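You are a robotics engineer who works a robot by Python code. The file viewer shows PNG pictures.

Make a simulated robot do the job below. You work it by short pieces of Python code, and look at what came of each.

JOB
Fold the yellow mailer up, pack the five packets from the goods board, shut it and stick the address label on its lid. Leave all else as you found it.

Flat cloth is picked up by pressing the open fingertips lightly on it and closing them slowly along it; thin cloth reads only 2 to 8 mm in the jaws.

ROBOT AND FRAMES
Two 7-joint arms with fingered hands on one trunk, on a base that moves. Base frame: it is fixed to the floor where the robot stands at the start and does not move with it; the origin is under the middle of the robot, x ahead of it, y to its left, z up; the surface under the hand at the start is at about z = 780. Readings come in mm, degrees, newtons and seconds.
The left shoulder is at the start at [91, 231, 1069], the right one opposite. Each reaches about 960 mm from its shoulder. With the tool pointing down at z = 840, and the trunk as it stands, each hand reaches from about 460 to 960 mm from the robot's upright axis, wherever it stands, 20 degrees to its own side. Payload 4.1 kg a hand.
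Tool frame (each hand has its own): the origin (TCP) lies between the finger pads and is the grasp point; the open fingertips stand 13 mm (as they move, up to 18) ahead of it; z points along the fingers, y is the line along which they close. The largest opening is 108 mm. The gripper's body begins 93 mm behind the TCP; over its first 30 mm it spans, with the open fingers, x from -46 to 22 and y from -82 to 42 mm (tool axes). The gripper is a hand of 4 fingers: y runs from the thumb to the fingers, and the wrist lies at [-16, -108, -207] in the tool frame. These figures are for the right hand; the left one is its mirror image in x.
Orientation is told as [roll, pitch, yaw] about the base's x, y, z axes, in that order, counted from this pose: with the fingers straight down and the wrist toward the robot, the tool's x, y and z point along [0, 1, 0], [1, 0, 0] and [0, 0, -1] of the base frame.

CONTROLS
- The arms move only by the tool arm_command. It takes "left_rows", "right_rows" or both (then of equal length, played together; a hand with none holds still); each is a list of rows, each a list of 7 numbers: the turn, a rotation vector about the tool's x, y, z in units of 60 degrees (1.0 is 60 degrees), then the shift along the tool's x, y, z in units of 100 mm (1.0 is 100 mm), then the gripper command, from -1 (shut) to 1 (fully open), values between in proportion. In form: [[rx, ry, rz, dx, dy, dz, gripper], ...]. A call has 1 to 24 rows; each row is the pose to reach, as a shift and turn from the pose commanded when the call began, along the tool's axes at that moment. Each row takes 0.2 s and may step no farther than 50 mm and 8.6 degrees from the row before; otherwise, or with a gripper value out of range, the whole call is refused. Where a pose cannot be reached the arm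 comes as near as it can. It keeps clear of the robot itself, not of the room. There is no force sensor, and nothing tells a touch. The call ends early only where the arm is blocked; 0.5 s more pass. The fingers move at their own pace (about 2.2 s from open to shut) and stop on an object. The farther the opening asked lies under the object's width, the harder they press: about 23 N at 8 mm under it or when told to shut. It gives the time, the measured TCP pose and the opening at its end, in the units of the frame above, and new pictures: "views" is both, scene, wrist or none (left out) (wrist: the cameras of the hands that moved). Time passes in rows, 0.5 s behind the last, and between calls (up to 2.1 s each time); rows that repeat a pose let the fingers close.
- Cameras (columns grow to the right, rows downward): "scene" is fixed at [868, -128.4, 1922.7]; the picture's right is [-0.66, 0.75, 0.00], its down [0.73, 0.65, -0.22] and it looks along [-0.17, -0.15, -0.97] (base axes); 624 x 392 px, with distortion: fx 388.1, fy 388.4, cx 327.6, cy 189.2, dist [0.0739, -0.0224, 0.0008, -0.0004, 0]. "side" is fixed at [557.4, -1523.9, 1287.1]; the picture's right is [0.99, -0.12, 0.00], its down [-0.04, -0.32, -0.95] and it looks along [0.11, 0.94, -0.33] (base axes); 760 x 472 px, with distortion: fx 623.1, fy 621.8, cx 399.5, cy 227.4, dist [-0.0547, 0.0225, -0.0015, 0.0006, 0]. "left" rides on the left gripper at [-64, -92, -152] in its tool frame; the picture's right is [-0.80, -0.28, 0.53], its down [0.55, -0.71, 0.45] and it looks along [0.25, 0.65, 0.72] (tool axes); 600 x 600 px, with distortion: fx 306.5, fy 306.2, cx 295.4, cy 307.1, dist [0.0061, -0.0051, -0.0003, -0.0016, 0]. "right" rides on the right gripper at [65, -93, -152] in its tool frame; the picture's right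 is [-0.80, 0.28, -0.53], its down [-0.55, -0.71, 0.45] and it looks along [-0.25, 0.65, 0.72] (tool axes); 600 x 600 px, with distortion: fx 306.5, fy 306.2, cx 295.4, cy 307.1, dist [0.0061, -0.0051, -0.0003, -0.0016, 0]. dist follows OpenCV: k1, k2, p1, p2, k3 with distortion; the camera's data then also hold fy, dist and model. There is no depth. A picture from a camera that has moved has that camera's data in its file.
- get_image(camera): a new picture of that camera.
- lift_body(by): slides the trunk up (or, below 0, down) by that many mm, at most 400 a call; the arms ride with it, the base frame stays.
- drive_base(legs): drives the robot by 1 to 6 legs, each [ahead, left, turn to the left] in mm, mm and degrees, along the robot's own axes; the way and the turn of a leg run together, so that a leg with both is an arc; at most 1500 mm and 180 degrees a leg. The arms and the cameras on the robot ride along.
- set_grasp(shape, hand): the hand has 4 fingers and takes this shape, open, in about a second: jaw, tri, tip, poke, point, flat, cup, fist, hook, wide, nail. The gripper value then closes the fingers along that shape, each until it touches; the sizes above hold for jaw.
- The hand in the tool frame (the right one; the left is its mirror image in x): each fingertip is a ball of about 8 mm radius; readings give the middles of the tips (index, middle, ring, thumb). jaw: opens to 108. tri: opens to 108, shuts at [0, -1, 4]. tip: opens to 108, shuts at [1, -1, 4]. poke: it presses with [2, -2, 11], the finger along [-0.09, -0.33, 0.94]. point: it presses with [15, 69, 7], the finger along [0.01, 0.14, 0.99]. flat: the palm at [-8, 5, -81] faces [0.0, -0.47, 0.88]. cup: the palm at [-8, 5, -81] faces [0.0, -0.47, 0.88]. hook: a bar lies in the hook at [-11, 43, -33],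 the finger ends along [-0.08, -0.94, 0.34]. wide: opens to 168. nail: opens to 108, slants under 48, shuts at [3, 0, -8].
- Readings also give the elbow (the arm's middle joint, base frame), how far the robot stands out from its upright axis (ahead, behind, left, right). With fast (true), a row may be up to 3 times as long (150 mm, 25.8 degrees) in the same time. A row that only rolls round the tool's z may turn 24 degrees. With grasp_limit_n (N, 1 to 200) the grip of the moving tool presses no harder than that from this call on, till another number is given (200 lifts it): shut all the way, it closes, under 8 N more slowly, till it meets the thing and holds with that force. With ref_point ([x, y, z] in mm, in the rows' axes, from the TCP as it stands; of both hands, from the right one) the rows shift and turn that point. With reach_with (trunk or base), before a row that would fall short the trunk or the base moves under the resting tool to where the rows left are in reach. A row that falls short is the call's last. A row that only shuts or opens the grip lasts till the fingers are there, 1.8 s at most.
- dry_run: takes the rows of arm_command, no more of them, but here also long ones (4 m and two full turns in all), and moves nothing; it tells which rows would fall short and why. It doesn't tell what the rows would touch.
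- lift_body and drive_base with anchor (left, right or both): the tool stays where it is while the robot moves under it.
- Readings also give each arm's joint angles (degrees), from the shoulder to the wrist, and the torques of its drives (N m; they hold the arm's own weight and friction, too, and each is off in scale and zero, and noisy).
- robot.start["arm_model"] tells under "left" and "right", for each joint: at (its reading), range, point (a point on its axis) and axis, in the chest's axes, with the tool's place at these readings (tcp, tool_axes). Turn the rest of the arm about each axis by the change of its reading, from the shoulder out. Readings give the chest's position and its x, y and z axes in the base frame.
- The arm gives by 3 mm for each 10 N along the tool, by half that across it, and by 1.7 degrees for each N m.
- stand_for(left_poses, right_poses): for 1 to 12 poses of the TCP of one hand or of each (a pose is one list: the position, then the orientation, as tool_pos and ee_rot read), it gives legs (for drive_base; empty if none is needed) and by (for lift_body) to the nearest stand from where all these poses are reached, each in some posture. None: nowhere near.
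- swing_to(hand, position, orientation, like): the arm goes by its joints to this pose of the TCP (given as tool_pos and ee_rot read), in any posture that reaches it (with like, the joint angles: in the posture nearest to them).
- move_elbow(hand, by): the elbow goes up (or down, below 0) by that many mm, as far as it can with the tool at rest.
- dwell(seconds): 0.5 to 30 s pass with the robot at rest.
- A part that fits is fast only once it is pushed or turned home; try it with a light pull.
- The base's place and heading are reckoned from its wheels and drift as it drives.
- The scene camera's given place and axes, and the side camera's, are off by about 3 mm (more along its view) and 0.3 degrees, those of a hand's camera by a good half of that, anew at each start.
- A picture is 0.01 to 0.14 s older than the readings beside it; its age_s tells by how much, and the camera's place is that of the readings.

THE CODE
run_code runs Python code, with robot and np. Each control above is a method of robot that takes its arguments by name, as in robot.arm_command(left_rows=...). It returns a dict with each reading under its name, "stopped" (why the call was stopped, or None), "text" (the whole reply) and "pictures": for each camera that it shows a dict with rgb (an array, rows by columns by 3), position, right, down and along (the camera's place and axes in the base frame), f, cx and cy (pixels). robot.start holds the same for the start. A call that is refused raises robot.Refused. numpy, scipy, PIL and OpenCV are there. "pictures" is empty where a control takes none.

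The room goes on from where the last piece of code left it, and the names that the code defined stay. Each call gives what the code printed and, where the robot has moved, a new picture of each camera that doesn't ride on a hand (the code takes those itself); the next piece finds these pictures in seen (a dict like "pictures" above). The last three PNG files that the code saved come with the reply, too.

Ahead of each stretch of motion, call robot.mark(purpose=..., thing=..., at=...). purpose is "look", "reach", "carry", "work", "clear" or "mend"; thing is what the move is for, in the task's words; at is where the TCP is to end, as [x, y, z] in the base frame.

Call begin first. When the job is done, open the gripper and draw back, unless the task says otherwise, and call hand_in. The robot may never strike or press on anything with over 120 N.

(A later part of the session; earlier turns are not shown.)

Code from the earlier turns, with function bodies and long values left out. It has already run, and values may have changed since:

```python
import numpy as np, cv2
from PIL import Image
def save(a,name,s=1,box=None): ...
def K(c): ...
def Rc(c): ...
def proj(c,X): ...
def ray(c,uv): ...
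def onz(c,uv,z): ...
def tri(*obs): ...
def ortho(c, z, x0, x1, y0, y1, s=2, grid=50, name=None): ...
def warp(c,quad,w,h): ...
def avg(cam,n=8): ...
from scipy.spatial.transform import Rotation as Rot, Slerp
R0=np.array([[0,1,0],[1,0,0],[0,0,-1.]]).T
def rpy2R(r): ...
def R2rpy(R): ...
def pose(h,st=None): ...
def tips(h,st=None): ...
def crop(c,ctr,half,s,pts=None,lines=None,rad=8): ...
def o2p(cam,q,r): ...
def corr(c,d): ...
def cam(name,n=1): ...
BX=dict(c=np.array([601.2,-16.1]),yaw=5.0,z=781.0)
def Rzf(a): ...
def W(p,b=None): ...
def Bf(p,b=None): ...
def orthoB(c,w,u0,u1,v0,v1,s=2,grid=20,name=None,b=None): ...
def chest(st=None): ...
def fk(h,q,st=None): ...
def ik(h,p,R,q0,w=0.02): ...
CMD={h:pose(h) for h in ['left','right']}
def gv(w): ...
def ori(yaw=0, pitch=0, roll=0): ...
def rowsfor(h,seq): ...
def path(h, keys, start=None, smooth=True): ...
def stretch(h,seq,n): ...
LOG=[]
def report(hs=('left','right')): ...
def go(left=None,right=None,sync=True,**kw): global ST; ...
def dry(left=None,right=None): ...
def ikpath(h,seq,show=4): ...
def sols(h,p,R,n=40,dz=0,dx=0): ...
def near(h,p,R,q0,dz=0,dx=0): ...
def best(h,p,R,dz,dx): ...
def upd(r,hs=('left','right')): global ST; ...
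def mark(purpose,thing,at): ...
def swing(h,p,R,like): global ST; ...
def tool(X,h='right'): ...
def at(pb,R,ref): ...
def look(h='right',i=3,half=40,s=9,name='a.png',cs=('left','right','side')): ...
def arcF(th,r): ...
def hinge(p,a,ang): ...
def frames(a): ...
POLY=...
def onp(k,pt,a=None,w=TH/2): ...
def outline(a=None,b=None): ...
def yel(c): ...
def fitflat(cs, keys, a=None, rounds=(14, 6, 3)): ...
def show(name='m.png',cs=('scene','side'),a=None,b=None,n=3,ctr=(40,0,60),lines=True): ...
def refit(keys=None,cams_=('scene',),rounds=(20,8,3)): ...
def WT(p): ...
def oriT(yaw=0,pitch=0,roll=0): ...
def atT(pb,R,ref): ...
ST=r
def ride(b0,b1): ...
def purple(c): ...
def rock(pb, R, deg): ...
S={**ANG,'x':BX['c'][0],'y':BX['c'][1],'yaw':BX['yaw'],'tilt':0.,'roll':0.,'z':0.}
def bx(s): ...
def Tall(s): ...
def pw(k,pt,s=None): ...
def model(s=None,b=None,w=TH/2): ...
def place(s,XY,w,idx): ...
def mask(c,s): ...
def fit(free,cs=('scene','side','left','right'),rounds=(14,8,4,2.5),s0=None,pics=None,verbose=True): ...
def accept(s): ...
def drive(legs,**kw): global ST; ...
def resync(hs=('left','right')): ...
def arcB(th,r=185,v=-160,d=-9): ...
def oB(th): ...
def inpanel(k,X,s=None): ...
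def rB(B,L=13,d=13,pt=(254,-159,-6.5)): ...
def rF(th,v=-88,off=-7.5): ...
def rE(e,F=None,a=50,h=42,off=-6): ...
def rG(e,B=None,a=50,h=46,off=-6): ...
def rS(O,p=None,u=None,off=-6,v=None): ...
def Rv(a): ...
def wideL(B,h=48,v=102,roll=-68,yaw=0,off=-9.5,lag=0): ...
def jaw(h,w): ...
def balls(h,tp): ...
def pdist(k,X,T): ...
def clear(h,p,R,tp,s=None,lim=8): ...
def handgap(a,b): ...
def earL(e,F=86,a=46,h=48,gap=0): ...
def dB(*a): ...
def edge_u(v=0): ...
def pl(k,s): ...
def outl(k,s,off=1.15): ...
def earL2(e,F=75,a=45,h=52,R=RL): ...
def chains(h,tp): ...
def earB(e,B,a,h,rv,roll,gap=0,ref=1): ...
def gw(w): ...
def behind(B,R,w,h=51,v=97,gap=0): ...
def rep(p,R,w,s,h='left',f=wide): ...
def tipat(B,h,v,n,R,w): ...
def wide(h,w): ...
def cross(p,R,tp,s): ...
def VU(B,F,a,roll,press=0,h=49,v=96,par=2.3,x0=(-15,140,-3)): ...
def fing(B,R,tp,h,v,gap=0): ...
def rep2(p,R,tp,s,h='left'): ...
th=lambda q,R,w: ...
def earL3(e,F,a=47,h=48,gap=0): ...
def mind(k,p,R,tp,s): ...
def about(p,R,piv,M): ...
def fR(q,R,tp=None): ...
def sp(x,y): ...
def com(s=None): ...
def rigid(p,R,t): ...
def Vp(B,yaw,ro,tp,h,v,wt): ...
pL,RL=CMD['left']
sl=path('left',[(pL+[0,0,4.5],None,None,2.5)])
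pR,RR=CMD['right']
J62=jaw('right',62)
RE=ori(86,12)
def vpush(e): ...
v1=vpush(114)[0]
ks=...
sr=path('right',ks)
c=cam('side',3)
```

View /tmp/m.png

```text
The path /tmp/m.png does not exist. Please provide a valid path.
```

```python
RE=ori(86,12); tp=jaw('right',60)
def earang(k,p,R,tp,h='right'):
    P,Rr,N=balls(h,tp); X=P@R.T+p
    for e in np.arange(60,170,1.0):
        T=Tall({**S,k:e}); d=pdist(k,X,T)-Rr
        if d.min()>0 : 
            i=d.argmin(); loc=(np.linalg.inv(T[k])@np.r_[X[i],1])[:3]
            return e,N[i],loc.round(0)
S['F']=84
for v in [-160,-150,-140,-130,-120,-110,-105,-100,-95]:
    p=fR((-1,v,42),RE,tp)
    P,Rr,N=balls('right',tp); X=P@RE.T+p
    out=[]
    for k in ['eFR','eBR']:
        best=None
        for e in np.arange(150,55,-1.0):
            T=Tall({**S,k:e}); d=pdist(k,X,T)-Rr
            if d.min()<0:
                i=d.argmin(); loc=(np.linalg.inv(T[k])@np.r_[X[i],1])[:3]; best=(e,N[i],loc.round(0).tolist()); break
        out.append(best)
    print(v,out,[c for c in clear('right',p,RE,tp) if c[0]!='e'],'gap',round(handgap((*pose('left'),ST['left_fingertips']),(p,RE,tp))))
```

```text
-160 [(np.float64(63.0), 'index2.0', [-126.0, -185.0, -7.0]), (np.float64(61.0), 'ring2.0', [130.0, -188.0, -7.0])] ['iR:thumb3.0 1'] gap 243
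-150 [(np.float64(71.0), 'index2.0', [-126.0, -179.0, -7.0]), (np.float64(69.0), 'ring2.0', [130.0, -182.0, -8.0])] ['iR:thumb3.0 2'] gap 233
-140 [(np.float64(80.0), 'index2.0', [-126.0, -176.0, -7.0]), (np.float64(77.0), 'ring2.0', [130.0, -178.0, -7.0])] ['iR:thumb3.0 3'] gap 224
-130 [(np.float64(90.0), 'index2.0', [-126.0, -173.0, -8.0]), (np.float64(86.0), 'ring2.0', [130.0, -175.0, -7.0])] ['sR:thumb3.0 6', 'iR:thumb3.0 5'] gap 214
-120 [(np.float64(99.0), 'index2.0', [-126.0, -173.0, -7.0]), (np.float64(96.0), 'ring2.0', [130.0, -174.0, -8.0])] ['oR:thumb3.0 6', 'sR:thumb3.0 6', 'iR:thumb3.0 7'] gap 205
-110 [(np.float64(109.0), 'index2.0', [-126.0, -174.0, -8.0]), (np.float64(105.0), 'ring2.0', [130.0, -174.0, -7.0])] ['oR:thumb3.0 8'] gap 195
-105 [(np.float64(113.0), 'index2.0', [-126.0, -175.0, -7.0]), (np.float64(110.0), 'ring2.0', [130.0, -175.0, -8.0])] [] gap 190
-100 [(np.float64(118.0), 'index2.0', [-126.0, -176.0, -8.0]), (np.float64(114.0), 'ring2.0', [130.0, -176.0, -7.0])] [] gap 186
-95 [(np.float64(122.0), 'index2.0', [-126.0, -178.0, -8.0]), (np.float64(118.0), 'ring2.0', [130.0, -178.0, -7.0])] [] gap 181
at 239 s; pictures: none, as the robot has not moved
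```

```python
p1=fR((-1,-152,43),RE,tp); p2=fR((-1,-98,42),RE,tp)
mark('work','yellow mailer: right ears',p2)
go(right=path('right',[(p1,RE,None,25),(p2,RE,None,14),(p2,RE,None,14,2)]))
S['eFR']=119;S['eBR']=115
show('a.png',cs=('scene','left'))
p3=fR((-1,-165,52),RE,tp)
mark('clear','yellow mailer: right ears',p3)
go(right=path('right',[(fR((-1,-130,44),RE,tp),RE,None,20),(p3,RE,None,25)]))
S['eFR']=85;S['eBR']=85
show('m.png',cs=('scene','side','left','right'))
```

```text
left box [ 46.  118.1  34.8] err [1.3 2.9 3.7] rot err [-0.1  0.5  0. ] w 87.9 q [25.1, 47.3, -43.4, 104.6, 79.5, -13.7, 21.6]
right box [ -15.1 -135.6   39.6] err [-1.2 -0.5  1.6] rot err [-0.3  0.1  0.3] w 60.1 q [45.2, 44.3, -39.4, 89.6, 103.4, -72.7, -60.7]
left box [ 46.  118.1  34.8] err [1.3 2.9 3.7] rot err [-0.1  0.5  0. ] w 87.9 q [25.1, 47.3, -43.4, 104.6, 79.7, -13.6, 21.5]
right box [ -15.3 -203.8   48.7] err [-1.4 -1.6  0.7] rot err [-0.2 -0.   0.3] w 62.0 q [45.4, 48.2, -36.6, 83.8, 108.2, -77.8, -67.8]
at 242 s; pictures: scene, side, a.png, m.png
```

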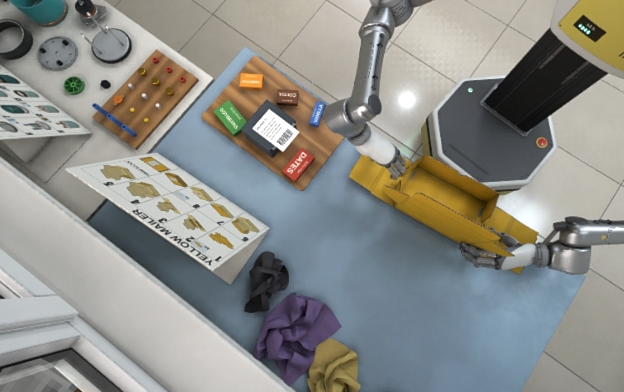

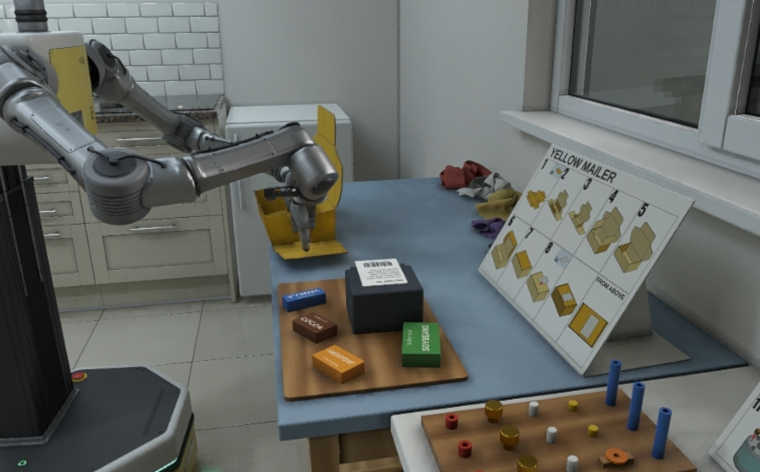

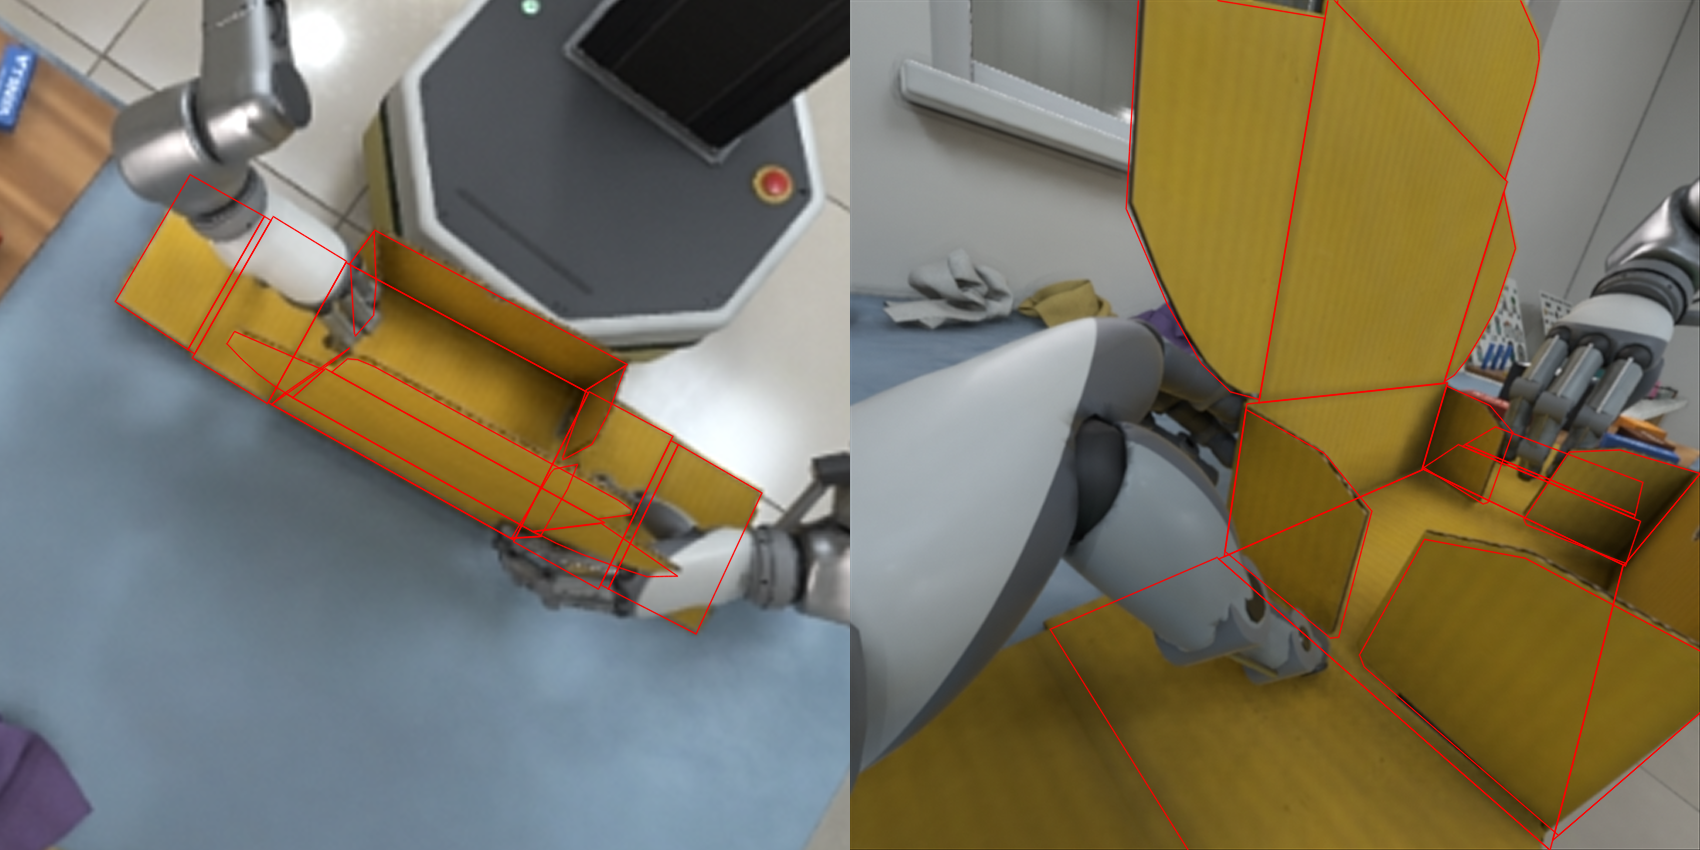

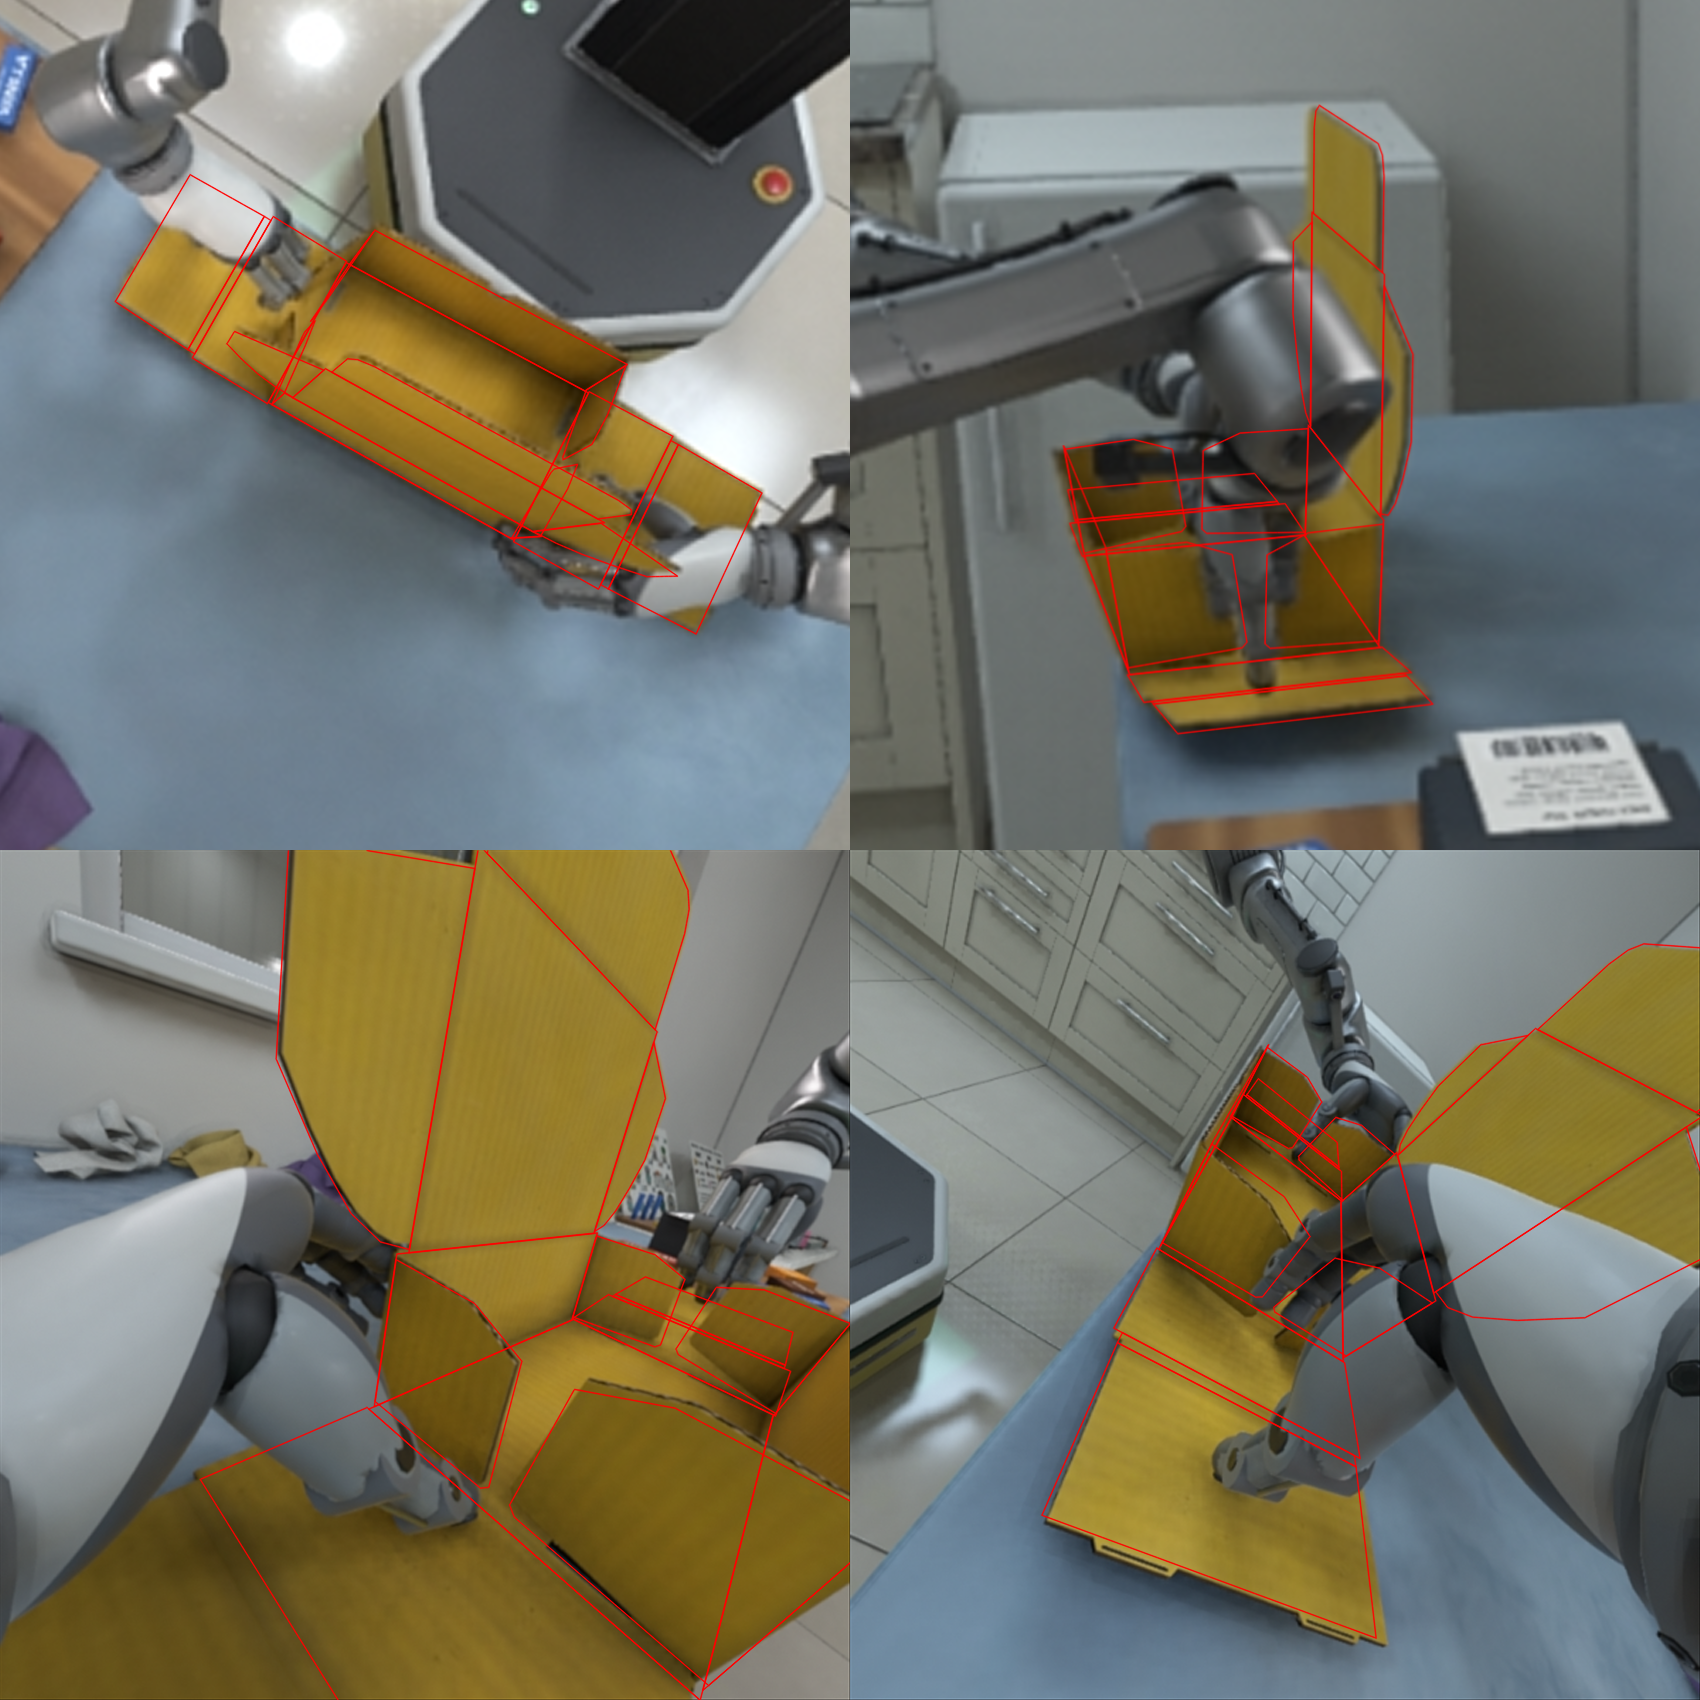

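```python
def pl(k,s): 
    return [np.array([pw(k,q,s) for q in POLY[k]+POLY[k][:1]])]
def multi(c,ctr,half,sc,items):
    im,(x0,y0,s)=crop(c,ctr,half,sc)
    for L,col in items:
        for P in L:
            D=np.concatenate([np.linspace(P[i],P[i+1],8) for i in range(len(P)-1)]); q=(proj(c,D)-[x0,y0])*s
            if (np.abs(q)<5e3).all(): cv2.polylines(im,[(q*16).astype(np.int32)],False,col,1,cv2.LINE_AA,4)
    return im
cs={k:cam(k,4) for k in ['scene','left','right','side']}
items=[]
for e,col in [(66,(255,0,0)),(76,(0,255,255)),(86,(255,0,255))]:
    s={**S,'F':81,'eFR':e,'eBR':e}
    items.append((pl('eFR',s)+pl('eBR',s),col))
ims=[];ims2=[]
for k,half in [('scene',35),('left',80),('right',90)]:
    c=cs[k]; ctr=proj(c,W((-10,-125,40)))
    ims.append(cv2.resize(multi(c,ctr,half,640/2/half,items),(640,640))); ims2.append(cv2.resize(multi(c,ctr,half,640/2/half,[]),(640,640)))
Image.fromarray(np.vstack([np.hstack(ims),np.hstack(ims2)])).save('m.png')
```

```text
at 242 s; pictures: m.png
```

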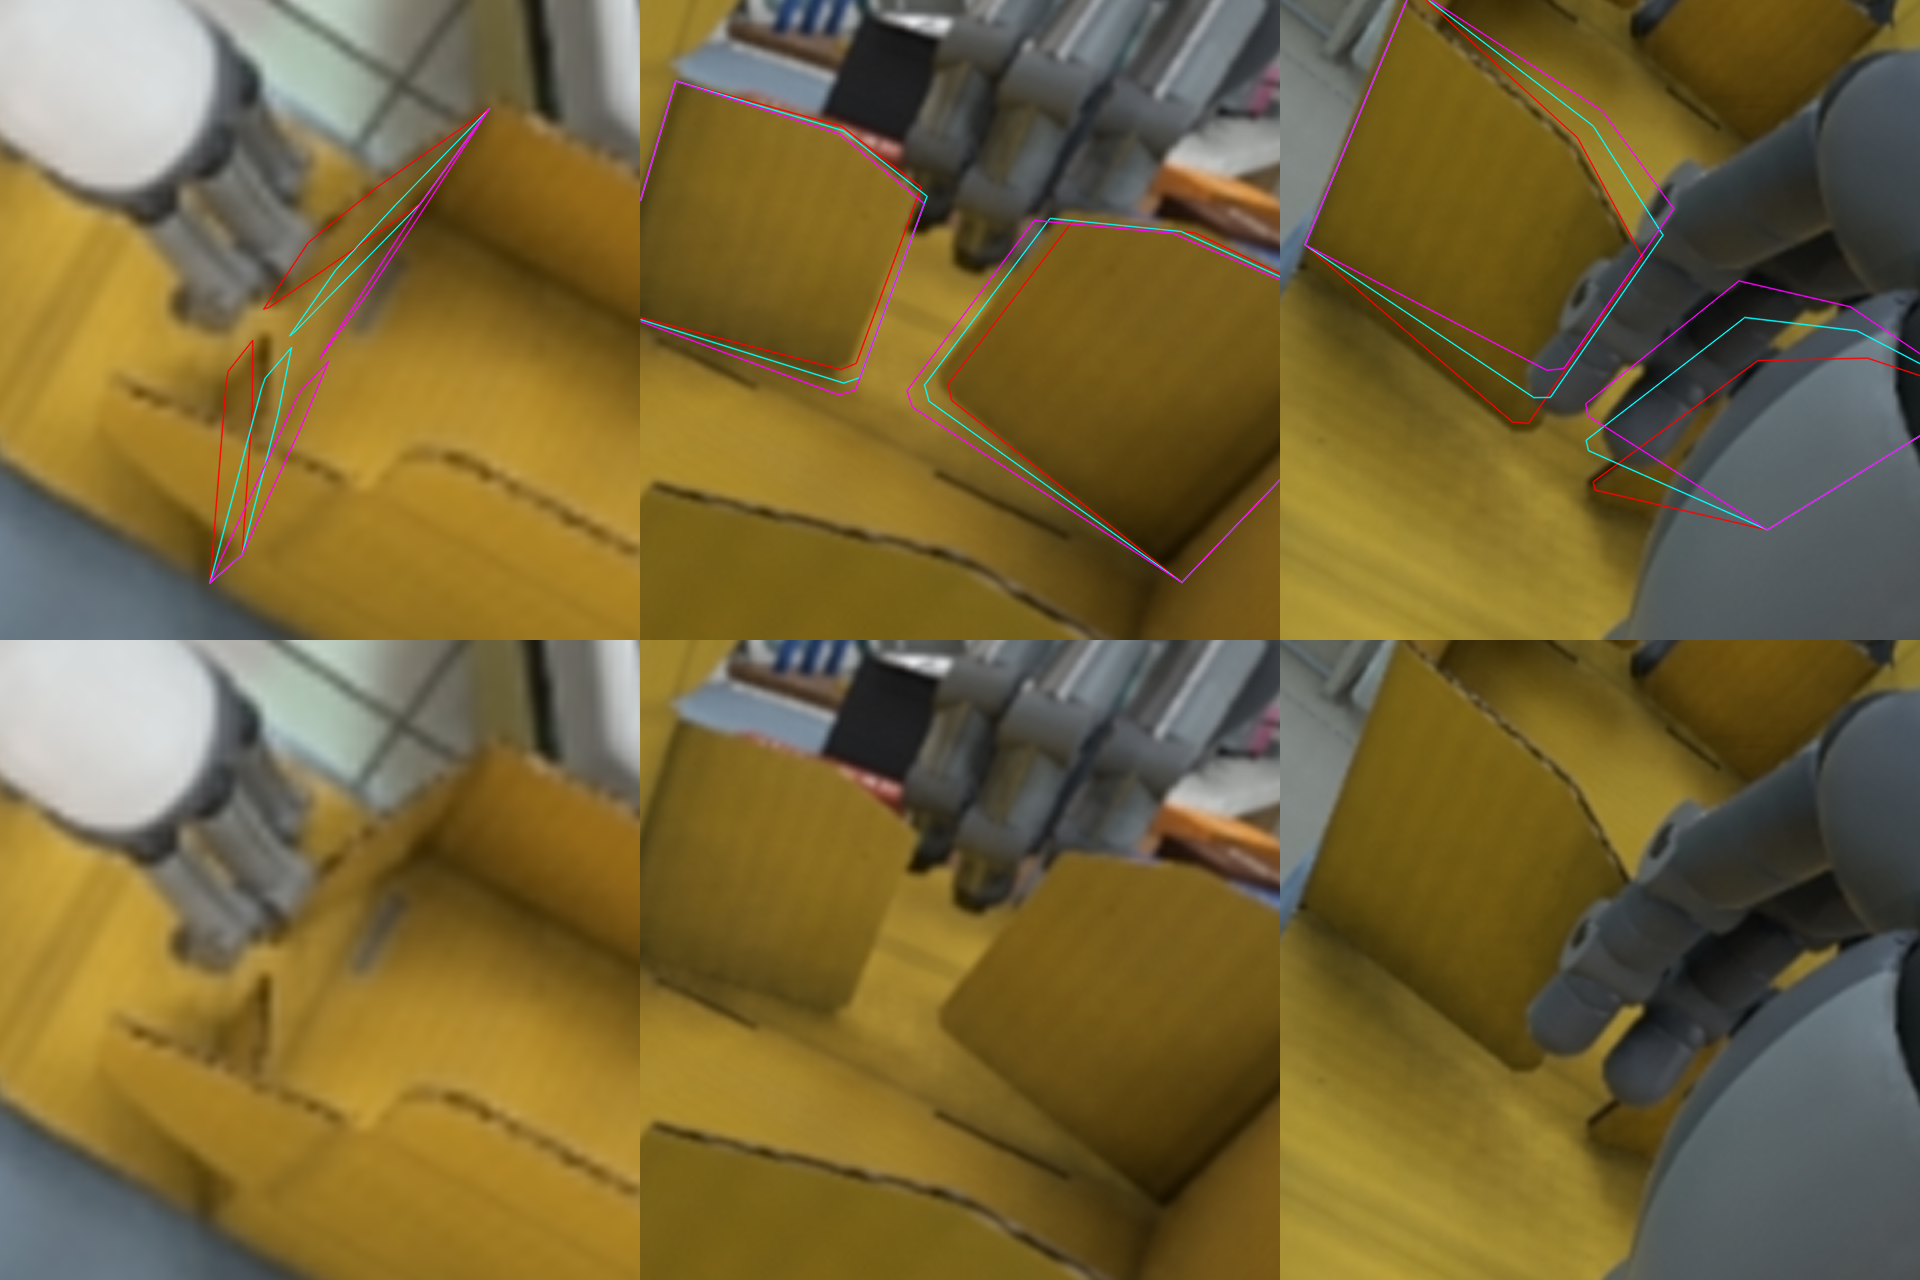

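```python
print(len(LOG), list(LOG[-1].keys()))
def eul(R):
    M=Rzf(-BX['yaw'])@R@R0.T
    a=Rot.from_matrix(M).as_euler('ZXY',degrees=True); return np.array([a[0],-a[2],a[1]]).round(0)
for i in range(len(LOG)-32,len(LOG)):
    r=LOG[i]; o=[i,r.get('time')]
    for h in ['left','right']:
        p,R=pose(h,r); o+= [h[0],Bf(p).round(0).tolist(),eul(R).tolist(),r[h+'_gripper_width']]
    print(*o)
```

```text
80 ['stopped', 'text', 'time', 'left_tool_pos', 'left_ee_rot', 'left_gripper_width', 'left_shape', 'left_fingertips', 'left_joint angles', 'left_joint torques', 'left_elbow', 'right_tool_pos', 'right_ee_rot', 'right_gripper_width', 'right_shape', 'right_fingertips', 'right_joint angles', 'right_joint torques', 'right_elbow', "right joints allow a turn about the tool's z of", 'trunk travel left (down, up)', 'robot x, y, heading', 'stands out', 'chest position', 'chest axes', 'pictures']
48 122.9 l [-15.0, 56.0, 14.0] [-97.0, 2.0, 1.0] 100.0 r [-77.0, -59.0, 54.0] [78.0, 8.0, -0.0] 43.8
49 128.7 l [-15.0, 56.0, 13.0] [-97.0, 1.0, 1.0] 99.8 r [73.0, -142.0, 24.0] [85.0, 25.0, -30.0] 44.4
50 134.0 l [-15.0, 56.0, 14.0] [-97.0, 2.0, 1.0] 100.1 r [55.0, -57.0, 62.0] [67.0, 10.0, -10.0] 43.7
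51 140.3 l [-15.0, 55.0, 13.0] [-97.0, 1.0, 1.0] 99.7 r [-91.0, -235.0, -7.0] [53.0, 27.0, 0.0] 44.7
52 146.5 l [-15.0, 55.0, 14.0] [-97.0, 1.0, 1.0] 99.6 r [-63.0, -76.0, 141.0] [83.0, 8.0, 0.0] 44.2
53 151.5 l [-15.0, 55.0, 13.0] [-97.0, 1.0, 1.0] 99.9 r [-67.0, -163.0, 176.0] [83.0, 13.0, 0.0] 44.1
54 159.2 l [-15.0, 55.0, 14.0] [-97.0, 2.0, 1.0] 99.9 r [-67.0, -162.0, 176.0] [83.0, 13.0, 0.0] 99.8
55 164.1 l [-100.0, 149.0, 52.0] [-15.0, 1.0, -55.0] 105.7 r [-94.0, -14.0, 23.0] [22.0, -7.0, 0.0] 103.8
56 167.3 l [-19.0, 103.0, 60.0] [-2.0, 0.0, -66.0] 71.6 r [-85.0, -12.0, 22.0] [22.0, -7.0, -0.0] 88.6
57 171.1 l [3.0, 151.0, 67.0] [-2.0, 0.0, -66.0] 71.0 r [-84.0, -12.0, 21.0] [22.0, -6.0, -0.0] 86.3
58 172.0 l [3.0, 151.0, 67.0] [-2.0, 0.0, -66.0] 164.8 r [-84.0, -12.0, 21.0] [22.0, -6.0, -0.0] 86.6
59 176.9 l [23.0, 40.0, 102.0] [64.0, -76.0, -49.0] 166.3 r [-84.0, -12.0, 20.0] [22.0, -6.0, -0.0] 87.8
60 180.2 l [32.0, 85.0, 84.0] [55.0, -66.0, -63.0] 148.1 r [-84.0, -12.0, 21.0] [22.0, -6.0, -0.0] 87.4
61 182.9 l [30.0, 102.0, 71.0] [48.0, -60.0, -79.0] 124.6 r [-84.0, -12.0, 21.0] [22.0, -6.0, -0.0] 86.7
62 187.7 l [-21.0, 104.0, 43.0] [-26.0, 12.0, -73.0] 164.0 r [-85.0, -11.0, 21.0] [22.0, -6.0, -0.0] 89.5
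63 192.3 l [-91.0, 167.0, 122.0] [-2.0, -11.0, -59.0] 58.7 r [-84.0, -11.0, 21.0] [22.0, -6.0, -0.0] 88.3
64 196.0 l [-50.0, 78.0, 58.0] [-10.0, 0.0, -66.0] 38.0 r [-84.0, -12.0, 21.0] [22.0, -6.0, -0.0] 88.7
65 199.6 l [52.0, 137.0, 107.0] [72.0, -87.0, -38.0] 117.1 r [-83.0, -12.0, 21.0] [22.0, -6.0, -0.0] 88.7
66 200.8 l [52.0, 137.0, 107.0] [72.0, -87.0, -39.0] 167.2 r [-83.0, -11.0, 22.0] [22.0, -6.0, -0.0] 89.0
67 204.9 l [-22.0, 104.0, 38.0] [-26.0, 15.0, -72.0] 167.3 r [-84.0, -11.0, 21.0] [22.0, -6.0, -0.0] 88.9
68 207.8 l [-22.0, 94.0, 41.0] [-16.0, 10.0, -73.0] 167.3 r [-84.0, -11.0, 21.0] [22.0, -6.0, -0.0] 88.7
69 209.2 l [-22.0, 95.0, 41.0] [-16.0, 10.0, -73.0] 163.5 r [-84.0, -12.0, 21.0] [22.0, -6.0, -0.0] 88.7
70 211.3 l [-22.0, 98.0, 43.0] [-17.0, 10.0, -73.0] 159.3 r [-84.0, -12.0, 21.0] [22.0, -6.0, -0.0] 89.4
71 213.4 l [-22.0, 97.0, 43.0] [-17.0, 10.0, -73.0] 158.5 r [-75.0, -30.0, 20.0] [45.0, -6.0, -0.0] 88.6
72 217.7 l [-22.0, 96.0, 40.0] [-17.0, 9.0, -73.0] 119.3 r [-41.0, -199.0, 39.0] [80.0, 12.0, 0.0] 62.2
73 224.5 l [-21.0, 96.0, 40.0] [-17.0, 9.0, -73.0] 119.2 r [-99.0, -128.0, 60.0] [26.0, -0.0, -0.0] 6.1
74 228.2 l [91.0, 127.0, 39.0] [-35.0, 9.0, -73.0] 119.2 r [-74.0, -39.0, 58.0] [1.0, -0.0, 0.0] 5.5
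75 231.6 l [44.0, 118.0, 36.0] [-47.0, 30.0, -50.0] 89.6 r [-77.0, -40.0, 59.0] [1.0, 0.0, 0.0] 5.5
76 235.2 l [46.0, 118.0, 35.0] [-49.0, 32.0, -49.0] 87.5 r [-22.0, -192.0, 113.0] [74.0, 8.0, -0.0] 60.0
77 239.0 l [46.0, 118.0, 35.0] [-49.0, 32.0, -49.0] 87.9 r [-13.0, -208.0, 58.0] [86.0, 12.0, 0.0] 60.1
78 240.5 l [46.0, 118.0, 35.0] [-49.0, 32.0, -49.0] 87.9 r [-15.0, -136.0, 40.0] [86.0, 12.0, 0.0] 60.1
79 241.8 l [46.0, 118.0, 35.0] [-49.0, 32.0, -49.0] 87.9 r [-15.0, -204.0, 49.0] [86.0, 12.0, -0.0] 62.0
at 242 s; pictures: none, as the robot has not moved
```

```python
S['eFR']=67;S['eBR']=67;S['F']=81
def pushed(k,h,p,R,tp,s=None,hi=178,lo=40):
    P,Rr,N=balls(h,tp); X=P@R.T+p
    for e in np.arange(hi,lo,-1.0):
        T=Tall({**S,**(s or {}),k:e}); d=pdist(k,X,T)-Rr
        if d.min()<0:
            i=d.argmin(); loc=(np.linalg.inv(T[k])@np.r_[X[i],1])[:3]; return int(e),N[i],loc.round(0).tolist()
    return None
tp=jaw('right',24)
print(chains('right',tp))
def backpose(e,yaw,a=42,w=38,lean=14,pitch=0):
    hinge=np.array([74+w/np.tan(np.radians(S['B'])),-114.5]); d=np.array([-np.sin(np.radians(e)),-np.cos(np.radians(e))]); n=np.array([np.cos(np.radians(e)),-np.sin(np.radians(e))])
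    q=hinge+a*d+11*n; R=Rv(-lean)@ori(yaw,pitch)
    return fR((q[0],q[1],w),R,tp),R
for e,yaw in [(55,86),(67,82),(85,72),(105,58),(125,43),(145,28),(160,17),(168,10),(172,10)]:
    p,R=backpose(e,yaw)
    print(e,yaw,Bf(p).round(0),pushed('eBR','right',p,R,tp),[c for c in clear('right',p,R,tp,lim=12) if not c.startswith('eBR')],'gap',round(handgap((*pose('left'),ST['left_fingertips']),(p,R,tp))))
```

```text
[(array([[ 12.  ,  28.  , -84.  ],
       [ 11.01,  38.17, -35.03],
       [ 10.03,  31.54,  -9.05],
       [  9.04,  19.84,   3.96]]), [10, 9, 8, 8]), (array([[-10.  ,  28.  , -84.  ],
       [-10.04,  38.26, -35.05],
       [-10.07,  31.67,  -9.05],
       [-10.11,  20.  ,   3.98]]), [10, 9, 8, 8]), (array([[-31.  ,  28.  , -84.  ],
       [-30.07,  37.56, -37.16],
       [-29.15,  31.13, -12.35],
       [-28.22,  19.91,   0.04]]), [10, 9, 8, 8]), (array([[  5.  , -28.  , -95.  ],
       [  3.07, -25.05, -51.58],
       [  1.13, -23.34, -15.93],
       [ -0.8 , -20.6 ,   2.64]]), [15, 10.5, 8.5, 8]), (array([[  12,   20,  -92],
       [  12,  -20, -107],
       [  12,  -65, -130]]), [12, 15, 18]), (array([[ -12,   20,  -92],
       [ -12,  -20, -107],
       [ -12,  -65, -130]]), [12, 15, 18]), (array([[ -38,   20,  -92],
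       [ -38,  -20, -107],
       [ -38,  -65, -130]]), [12, 15, 18]), (array([[  65,  -93, -152],
       [  40, -100, -175],
       [ -16, -108, -207]]), [20, 15, 45])]
55 86 [  37. -167.   39.] (86, 'index1.0', [140.0, -174.0, -8.0]) ['dR:ring1.0 12'] gap 210
67 82 [  29. -159.   39.] (93, 'index1.0', [140.0, -178.0, -8.0]) [] gap 205
85 72 [  20. -145.   38.] (105, 'index1.2', [136.0, -180.0, -8.0]) [] gap 195
105 58 [  14. -126.   37.] (120, 'index1.2', [138.0, -181.0, -8.0]) ['eFR:thumb1.3 0'] gap 177
125 43 [  14. -106.   37.] (136, 'index1.3', [136.0, -180.0, -8.0]) ['eFR:thumb1.2 10'] gap 159
145 28 [ 21. -87.  36.] (153, 'middle1.2', [146.0, -160.0, -9.0]) ['B:ring2.0 11', 'L:ring1.2 12'] gap 143
160 17 [ 30. -75.  37.] (167, 'middle2.0', [125.0, -157.0, -8.0]) ['B:ring2.0 5', 'L:ring1.0 6', 'dR:ring1.0 11'] gap 134
168 10 [ 35. -69.  37.] (175, 'middle2.0', [126.0, -156.0, -8.0]) ['B:ring2.0 2', 'L:ring1.0 2', 'dR:ring1.0 9'] gap 131
172 10 [ 38. -68.  37.] (178, 'ring2.0', [130.0, -138.0, -6.0]) ['B:ring2.0 -1', 'L:ring1.0 -1', 'dR:ring1.0 9'] gap 129
at 242 s; pictures: none, as the robot has not moved
```

```python
tp=jaw('right',16)
def backpose(e,yaw,a=38,w=24,lean=10,pitch=0,gap=0):
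    hinge=np.array([74+w/np.tan(np.radians(S['B'])),-114.5]); d=np.array([-np.sin(np.radians(e)),-np.cos(np.radians(e))]); n=np.array([np.cos(np.radians(e)),-np.sin(np.radians(e))])
    R=Rv(-lean)@ori(yaw,pitch); P,Rr,N=balls('right',tp); T=Tall({**S,'eBR':e})['eBR']
    for off in np.arange(60,0,-0.5):
        q=hinge+a*d+off*n; p=fR((q[0],q[1],w),R,tp)
        if (pdist('eBR',P@R.T+p,{'eBR':T})-Rr).min()<gap: break
    return p,R
BP=[]
for e,yaw,a,lean,gap in [(67,84,48,8,5),(85,76,44,8,0),(105,66,42,6,0),(125,52,42,6,0),(145,36,44,8,0),(160,22,44,10,0),(171,12,44,12,0)]:
    p,R=backpose(e,yaw,a,lean=lean,gap=gap); BP.append((p,R))
    print(e,yaw,Bf(p).round(0),pushed('eBR','right',p,R,tp),[c for c in clear('right',p,R,tp,lim=14) if not c.startswith('eBR')],'gap',round(handgap((*pose('left'),ST['left_fingertips']),(p,R,tp))))
```

```text
67 84 [  37. -190.   26.] (62, 'index1.0', [129.0, -179.0, -8.0]) ['dR:palm0.0 8', 'oR:index3.0 3', 'sR:thumb3.0 2', 'iR:thumb3.0 -0', 'table:index3.0 13'] gap 234
85 76 [  21. -168.   26.] (85, 'index1.0', [128.0, -179.0, -9.0]) ['oR:thumb3.0 3', 'sR:thumb3.0 6', 'iR:thumb3.0 11', 'table:index3.0 13'] gap 217
105 66 [  11. -145.   26.] (105, 'index1.0', [129.0, -180.0, -9.0]) ['floor:index3.0 14', 'oR:thumb3.0 6'] gap 196
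125 52 [   7. -119.   26.] (125, 'index1.0', [130.0, -182.0, -9.0]) ['floor:index3.0 12', 'eFR:thumb1.2 -2', 'oR:thumb3.0 10'] gap 173
145 36 [ 12. -93.  25.] (145, 'middle1.0', [135.0, -164.0, -9.0]) ['floor:thumb3.0 10', 'table:thumb3.0 13'] gap 149
160 22 [ 22. -77.  25.] (160, 'middle1.0', [136.0, -163.0, -9.0]) ['floor:thumb3.0 9', 'B:ring1.0 10', 'L:ring0.8 13', 'table:thumb3.0 11'] gap 135
171 12 [ 32. -67.  24.] (171, 'middle1.0', [137.0, -161.0, -9.0]) ['floor:thumb3.0 8', 'B:ring1.0 4', 'L:ring0.8 8', 'table:thumb3.0 10'] gap 128
at 242 s; pictures: none, as the robot has not moved
```

```python
BP=[]
for e,yaw,a,lean,gap,w in [(67,86,46,8,4,34),(85,82,42,6,0,31),(105,76,39,4,0,28),(125,68,37,3,0,26),(140,55,39,4,0,25),(152,38,42,7,0,24),(162,23,44,10,0,24),(171,12,44,12,0,24)]:
    p,R=backpose(e,yaw,a,lean=lean,gap=gap,w=w); BP.append((p,R))
    print(e,yaw,Bf(p).round(0),pushed('eBR','right',p,R,tp),[c for c in clear('right',p,R,tp,lim=14) if not c.startswith('eBR')])
g16=gv(16)
seq=path('right',[(BP[0][0],BP[0][1],g16,25,5)]+[(p,R,g16,16) for p,R in BP[1:]])
for p,R,g in seq:
    t=jaw('right',(g+1)*54); print(Bf(p).round(0),round((g+1)*54),pushed('eBR','right',p,R,t),pushed('eFR','right',p,R,t,hi=100),[c for c in clear('right',p,R,t,lim=5) if not c.startswith('eBR')])
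_=ikpath('right',seq,3); dry(right=seq)
```

```text
67 86 [  40. -188.   36.] (63, 'index1.0', [139.0, -178.0, -8.0]) ['dR:palm0.0 4', 'oR:index3.0 13', 'sR:thumb3.0 11', 'iR:thumb3.0 10']
85 82 [  25. -167.   34.] (85, 'index1.0', [136.0, -179.0, -9.0]) ['oR:thumb3.0 11', 'sR:thumb3.0 12']
105 76 [  17. -145.   31.] (105, 'middle1.0', [136.0, -159.0, -9.0]) ['oR:thumb3.0 11']
125 68 [  13. -129.   29.] (125, 'ring1.0', [139.0, -140.0, -9.0]) ['eFR:thumb1.2 10', 'oR:thumb3.0 12']
140 55 [  10. -111.   28.] (140, 'ring1.0', [138.0, -143.0, -9.0]) ['floor:index3.0 14', 'eFR:thumb1.2 7', 'oR:thumb3.0 13']
152 38 [ 14. -91.  26.] (152, 'ring1.0', [139.0, -144.0, -9.0]) ['floor:thumb3.0 11', 'B:ring1.0 13', 'table:thumb3.0 13']
162 23 [ 23. -76.  25.] (162, 'ring1.0', [140.0, -144.0, -9.0]) ['floor:thumb3.0 9', 'B:ring1.0 8', 'L:ring0.8 12', 'table:thumb3.0 11']
171 12 [ 32. -67.  24.] (171, 'middle1.0', [137.0, -161.0, -9.0]) ['floor:thumb3.0 8', 'B:ring1.0 4', 'L:ring0.8 8', 'table:thumb3.0 10']
[  -3. -199.   46.] 53 (54, 'ring2.0', [137.0, -183.0, -7.0]) None []
[   7. -197.   43.] 44 (59, 'middle1.8', [133.0, -188.0, -6.0]) None []
[  18. -194.   41.] 35 (57, 'middle1.5', [138.0, -181.0, -8.0]) None []
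[  28. -191.   39.] 26 (63, 'index1.3', [135.0, -188.0, -7.0]) None []
[  38. -189.   37.] 17 (63, 'index1.0', [139.0, -179.0, -8.0]) None []
[  32. -177.   35.] 16 (75, 'index1.0', [137.0, -177.0, -8.0]) None []
[  24. -164.   33.] 16 (88, 'index1.0', [135.0, -178.0, -9.0]) None []
[  18. -149.   32.] 16 (101, 'index1.0', [134.0, -179.0, -8.0]) None []
[  14. -135.   30.] 16 (119, 'ring1.0', [140.0, -140.0, -9.0]) None []
[  12. -123.   29.] 16 (131, 'ring1.0', [139.0, -141.0, -9.0]) None []
[  11. -112.   28.] 16 (139, 'ring1.0', [139.0, -143.0, -9.0]) (84, 'thumb1.2', [-134.0, -192.0, -6.0]) []
[  12. -103.   27.] 16 (145, 'ring1.0', [139.0, -143.0, -9.0]) (94, 'thumb1.2', [-133.0, -189.0, -8.0]) []
[ 14. -95.  26.] 16 (150, 'ring1.0', [139.0, -143.0, -9.0]) (100, 'thumb1.2', [-131.0, -188.0, -5.0]) []
[ 17. -87.  25.] 16 (155, 'ring1.0', [139.0, -144.0, -9.0]) (100, 'thumb1.0', [-136.0, -190.0, 5.0]) []
[ 21. -80.  25.] 16 (160, 'ring1.0', [140.0, -143.0, -9.0]) None []
[ 26. -73.  25.] 16 (165, 'ring1.0', [140.0, -143.0, -9.0]) None []
[ 32. -67.  24.] 16 (171, 'middle1.0', [137.0, -161.0, -9.0]) None ['B:ring1.0 4']
0 [ 47.  47. -38.  83. 106. -77. -68.] err 0.0 elbow [ 221. -466. 1025.]
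3 [ 49.  45. -42.  83.  97. -73. -66.] err 0.0 elbow [ 237. -449. 1029.]
6 [ 48.  44. -44.  89.  91. -69. -54.] err 0.0 elbow [ 234. -448. 1021.]
9 [ 44.  43. -45. 100.  75. -62. -26.] err 0.0 elbow [ 216. -450.  995.]
12 [ 36.  38. -43. 108.  46. -62.   4.] err 0.0 elbow [ 185. -429.  940.]
15 [ 29.  27. -40. 109.  19. -67.  26.] err 0.0 elbow [ 160. -375.  885.]
16 [ 28.  23. -40. 107.  11. -69.  32.] err 0.0 elbow [ 153. -352.  871.]
every row is in reach
right fingertips at the last pose, as now bent (base frame): [[557.0, -54.0, 809.0], [565.0, -72.0, 810.0], [570.0, -88.0, 815.0], [492.0, -97.0, 795.0]]
at 242 s; pictures: scene, side
```

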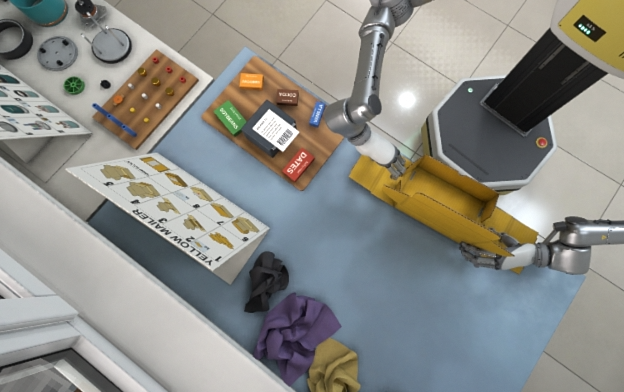

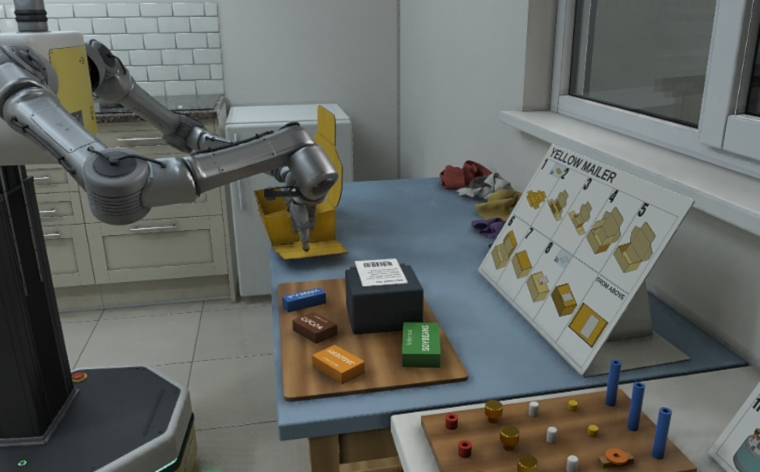

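```python
mark('work','yellow mailer: back right ear',BP[-1][0])
go(right=seq)
S['eBR']=170
show('m.png',cs=('scene','side','left','right'))
```

```text
left box [ 46.3 118.8  34.8] err [1.7 3.6 3.7] rot err [-0.6  0.8  0.5] w 88.2 q [24.9, 47.0, -43.2, 104.4, 79.3, -13.5, 22.2]
right box [ 28.5 -65.5  25.8] err [-3.3  2.   1.6] rot err [ 0.4 -0.   0.3] w 16.4 q [29.7, 26.5, -43.4, 108.7, 11.9, -67.7, 36.0]
at 246 s; pictures: scene, side, m.png
```

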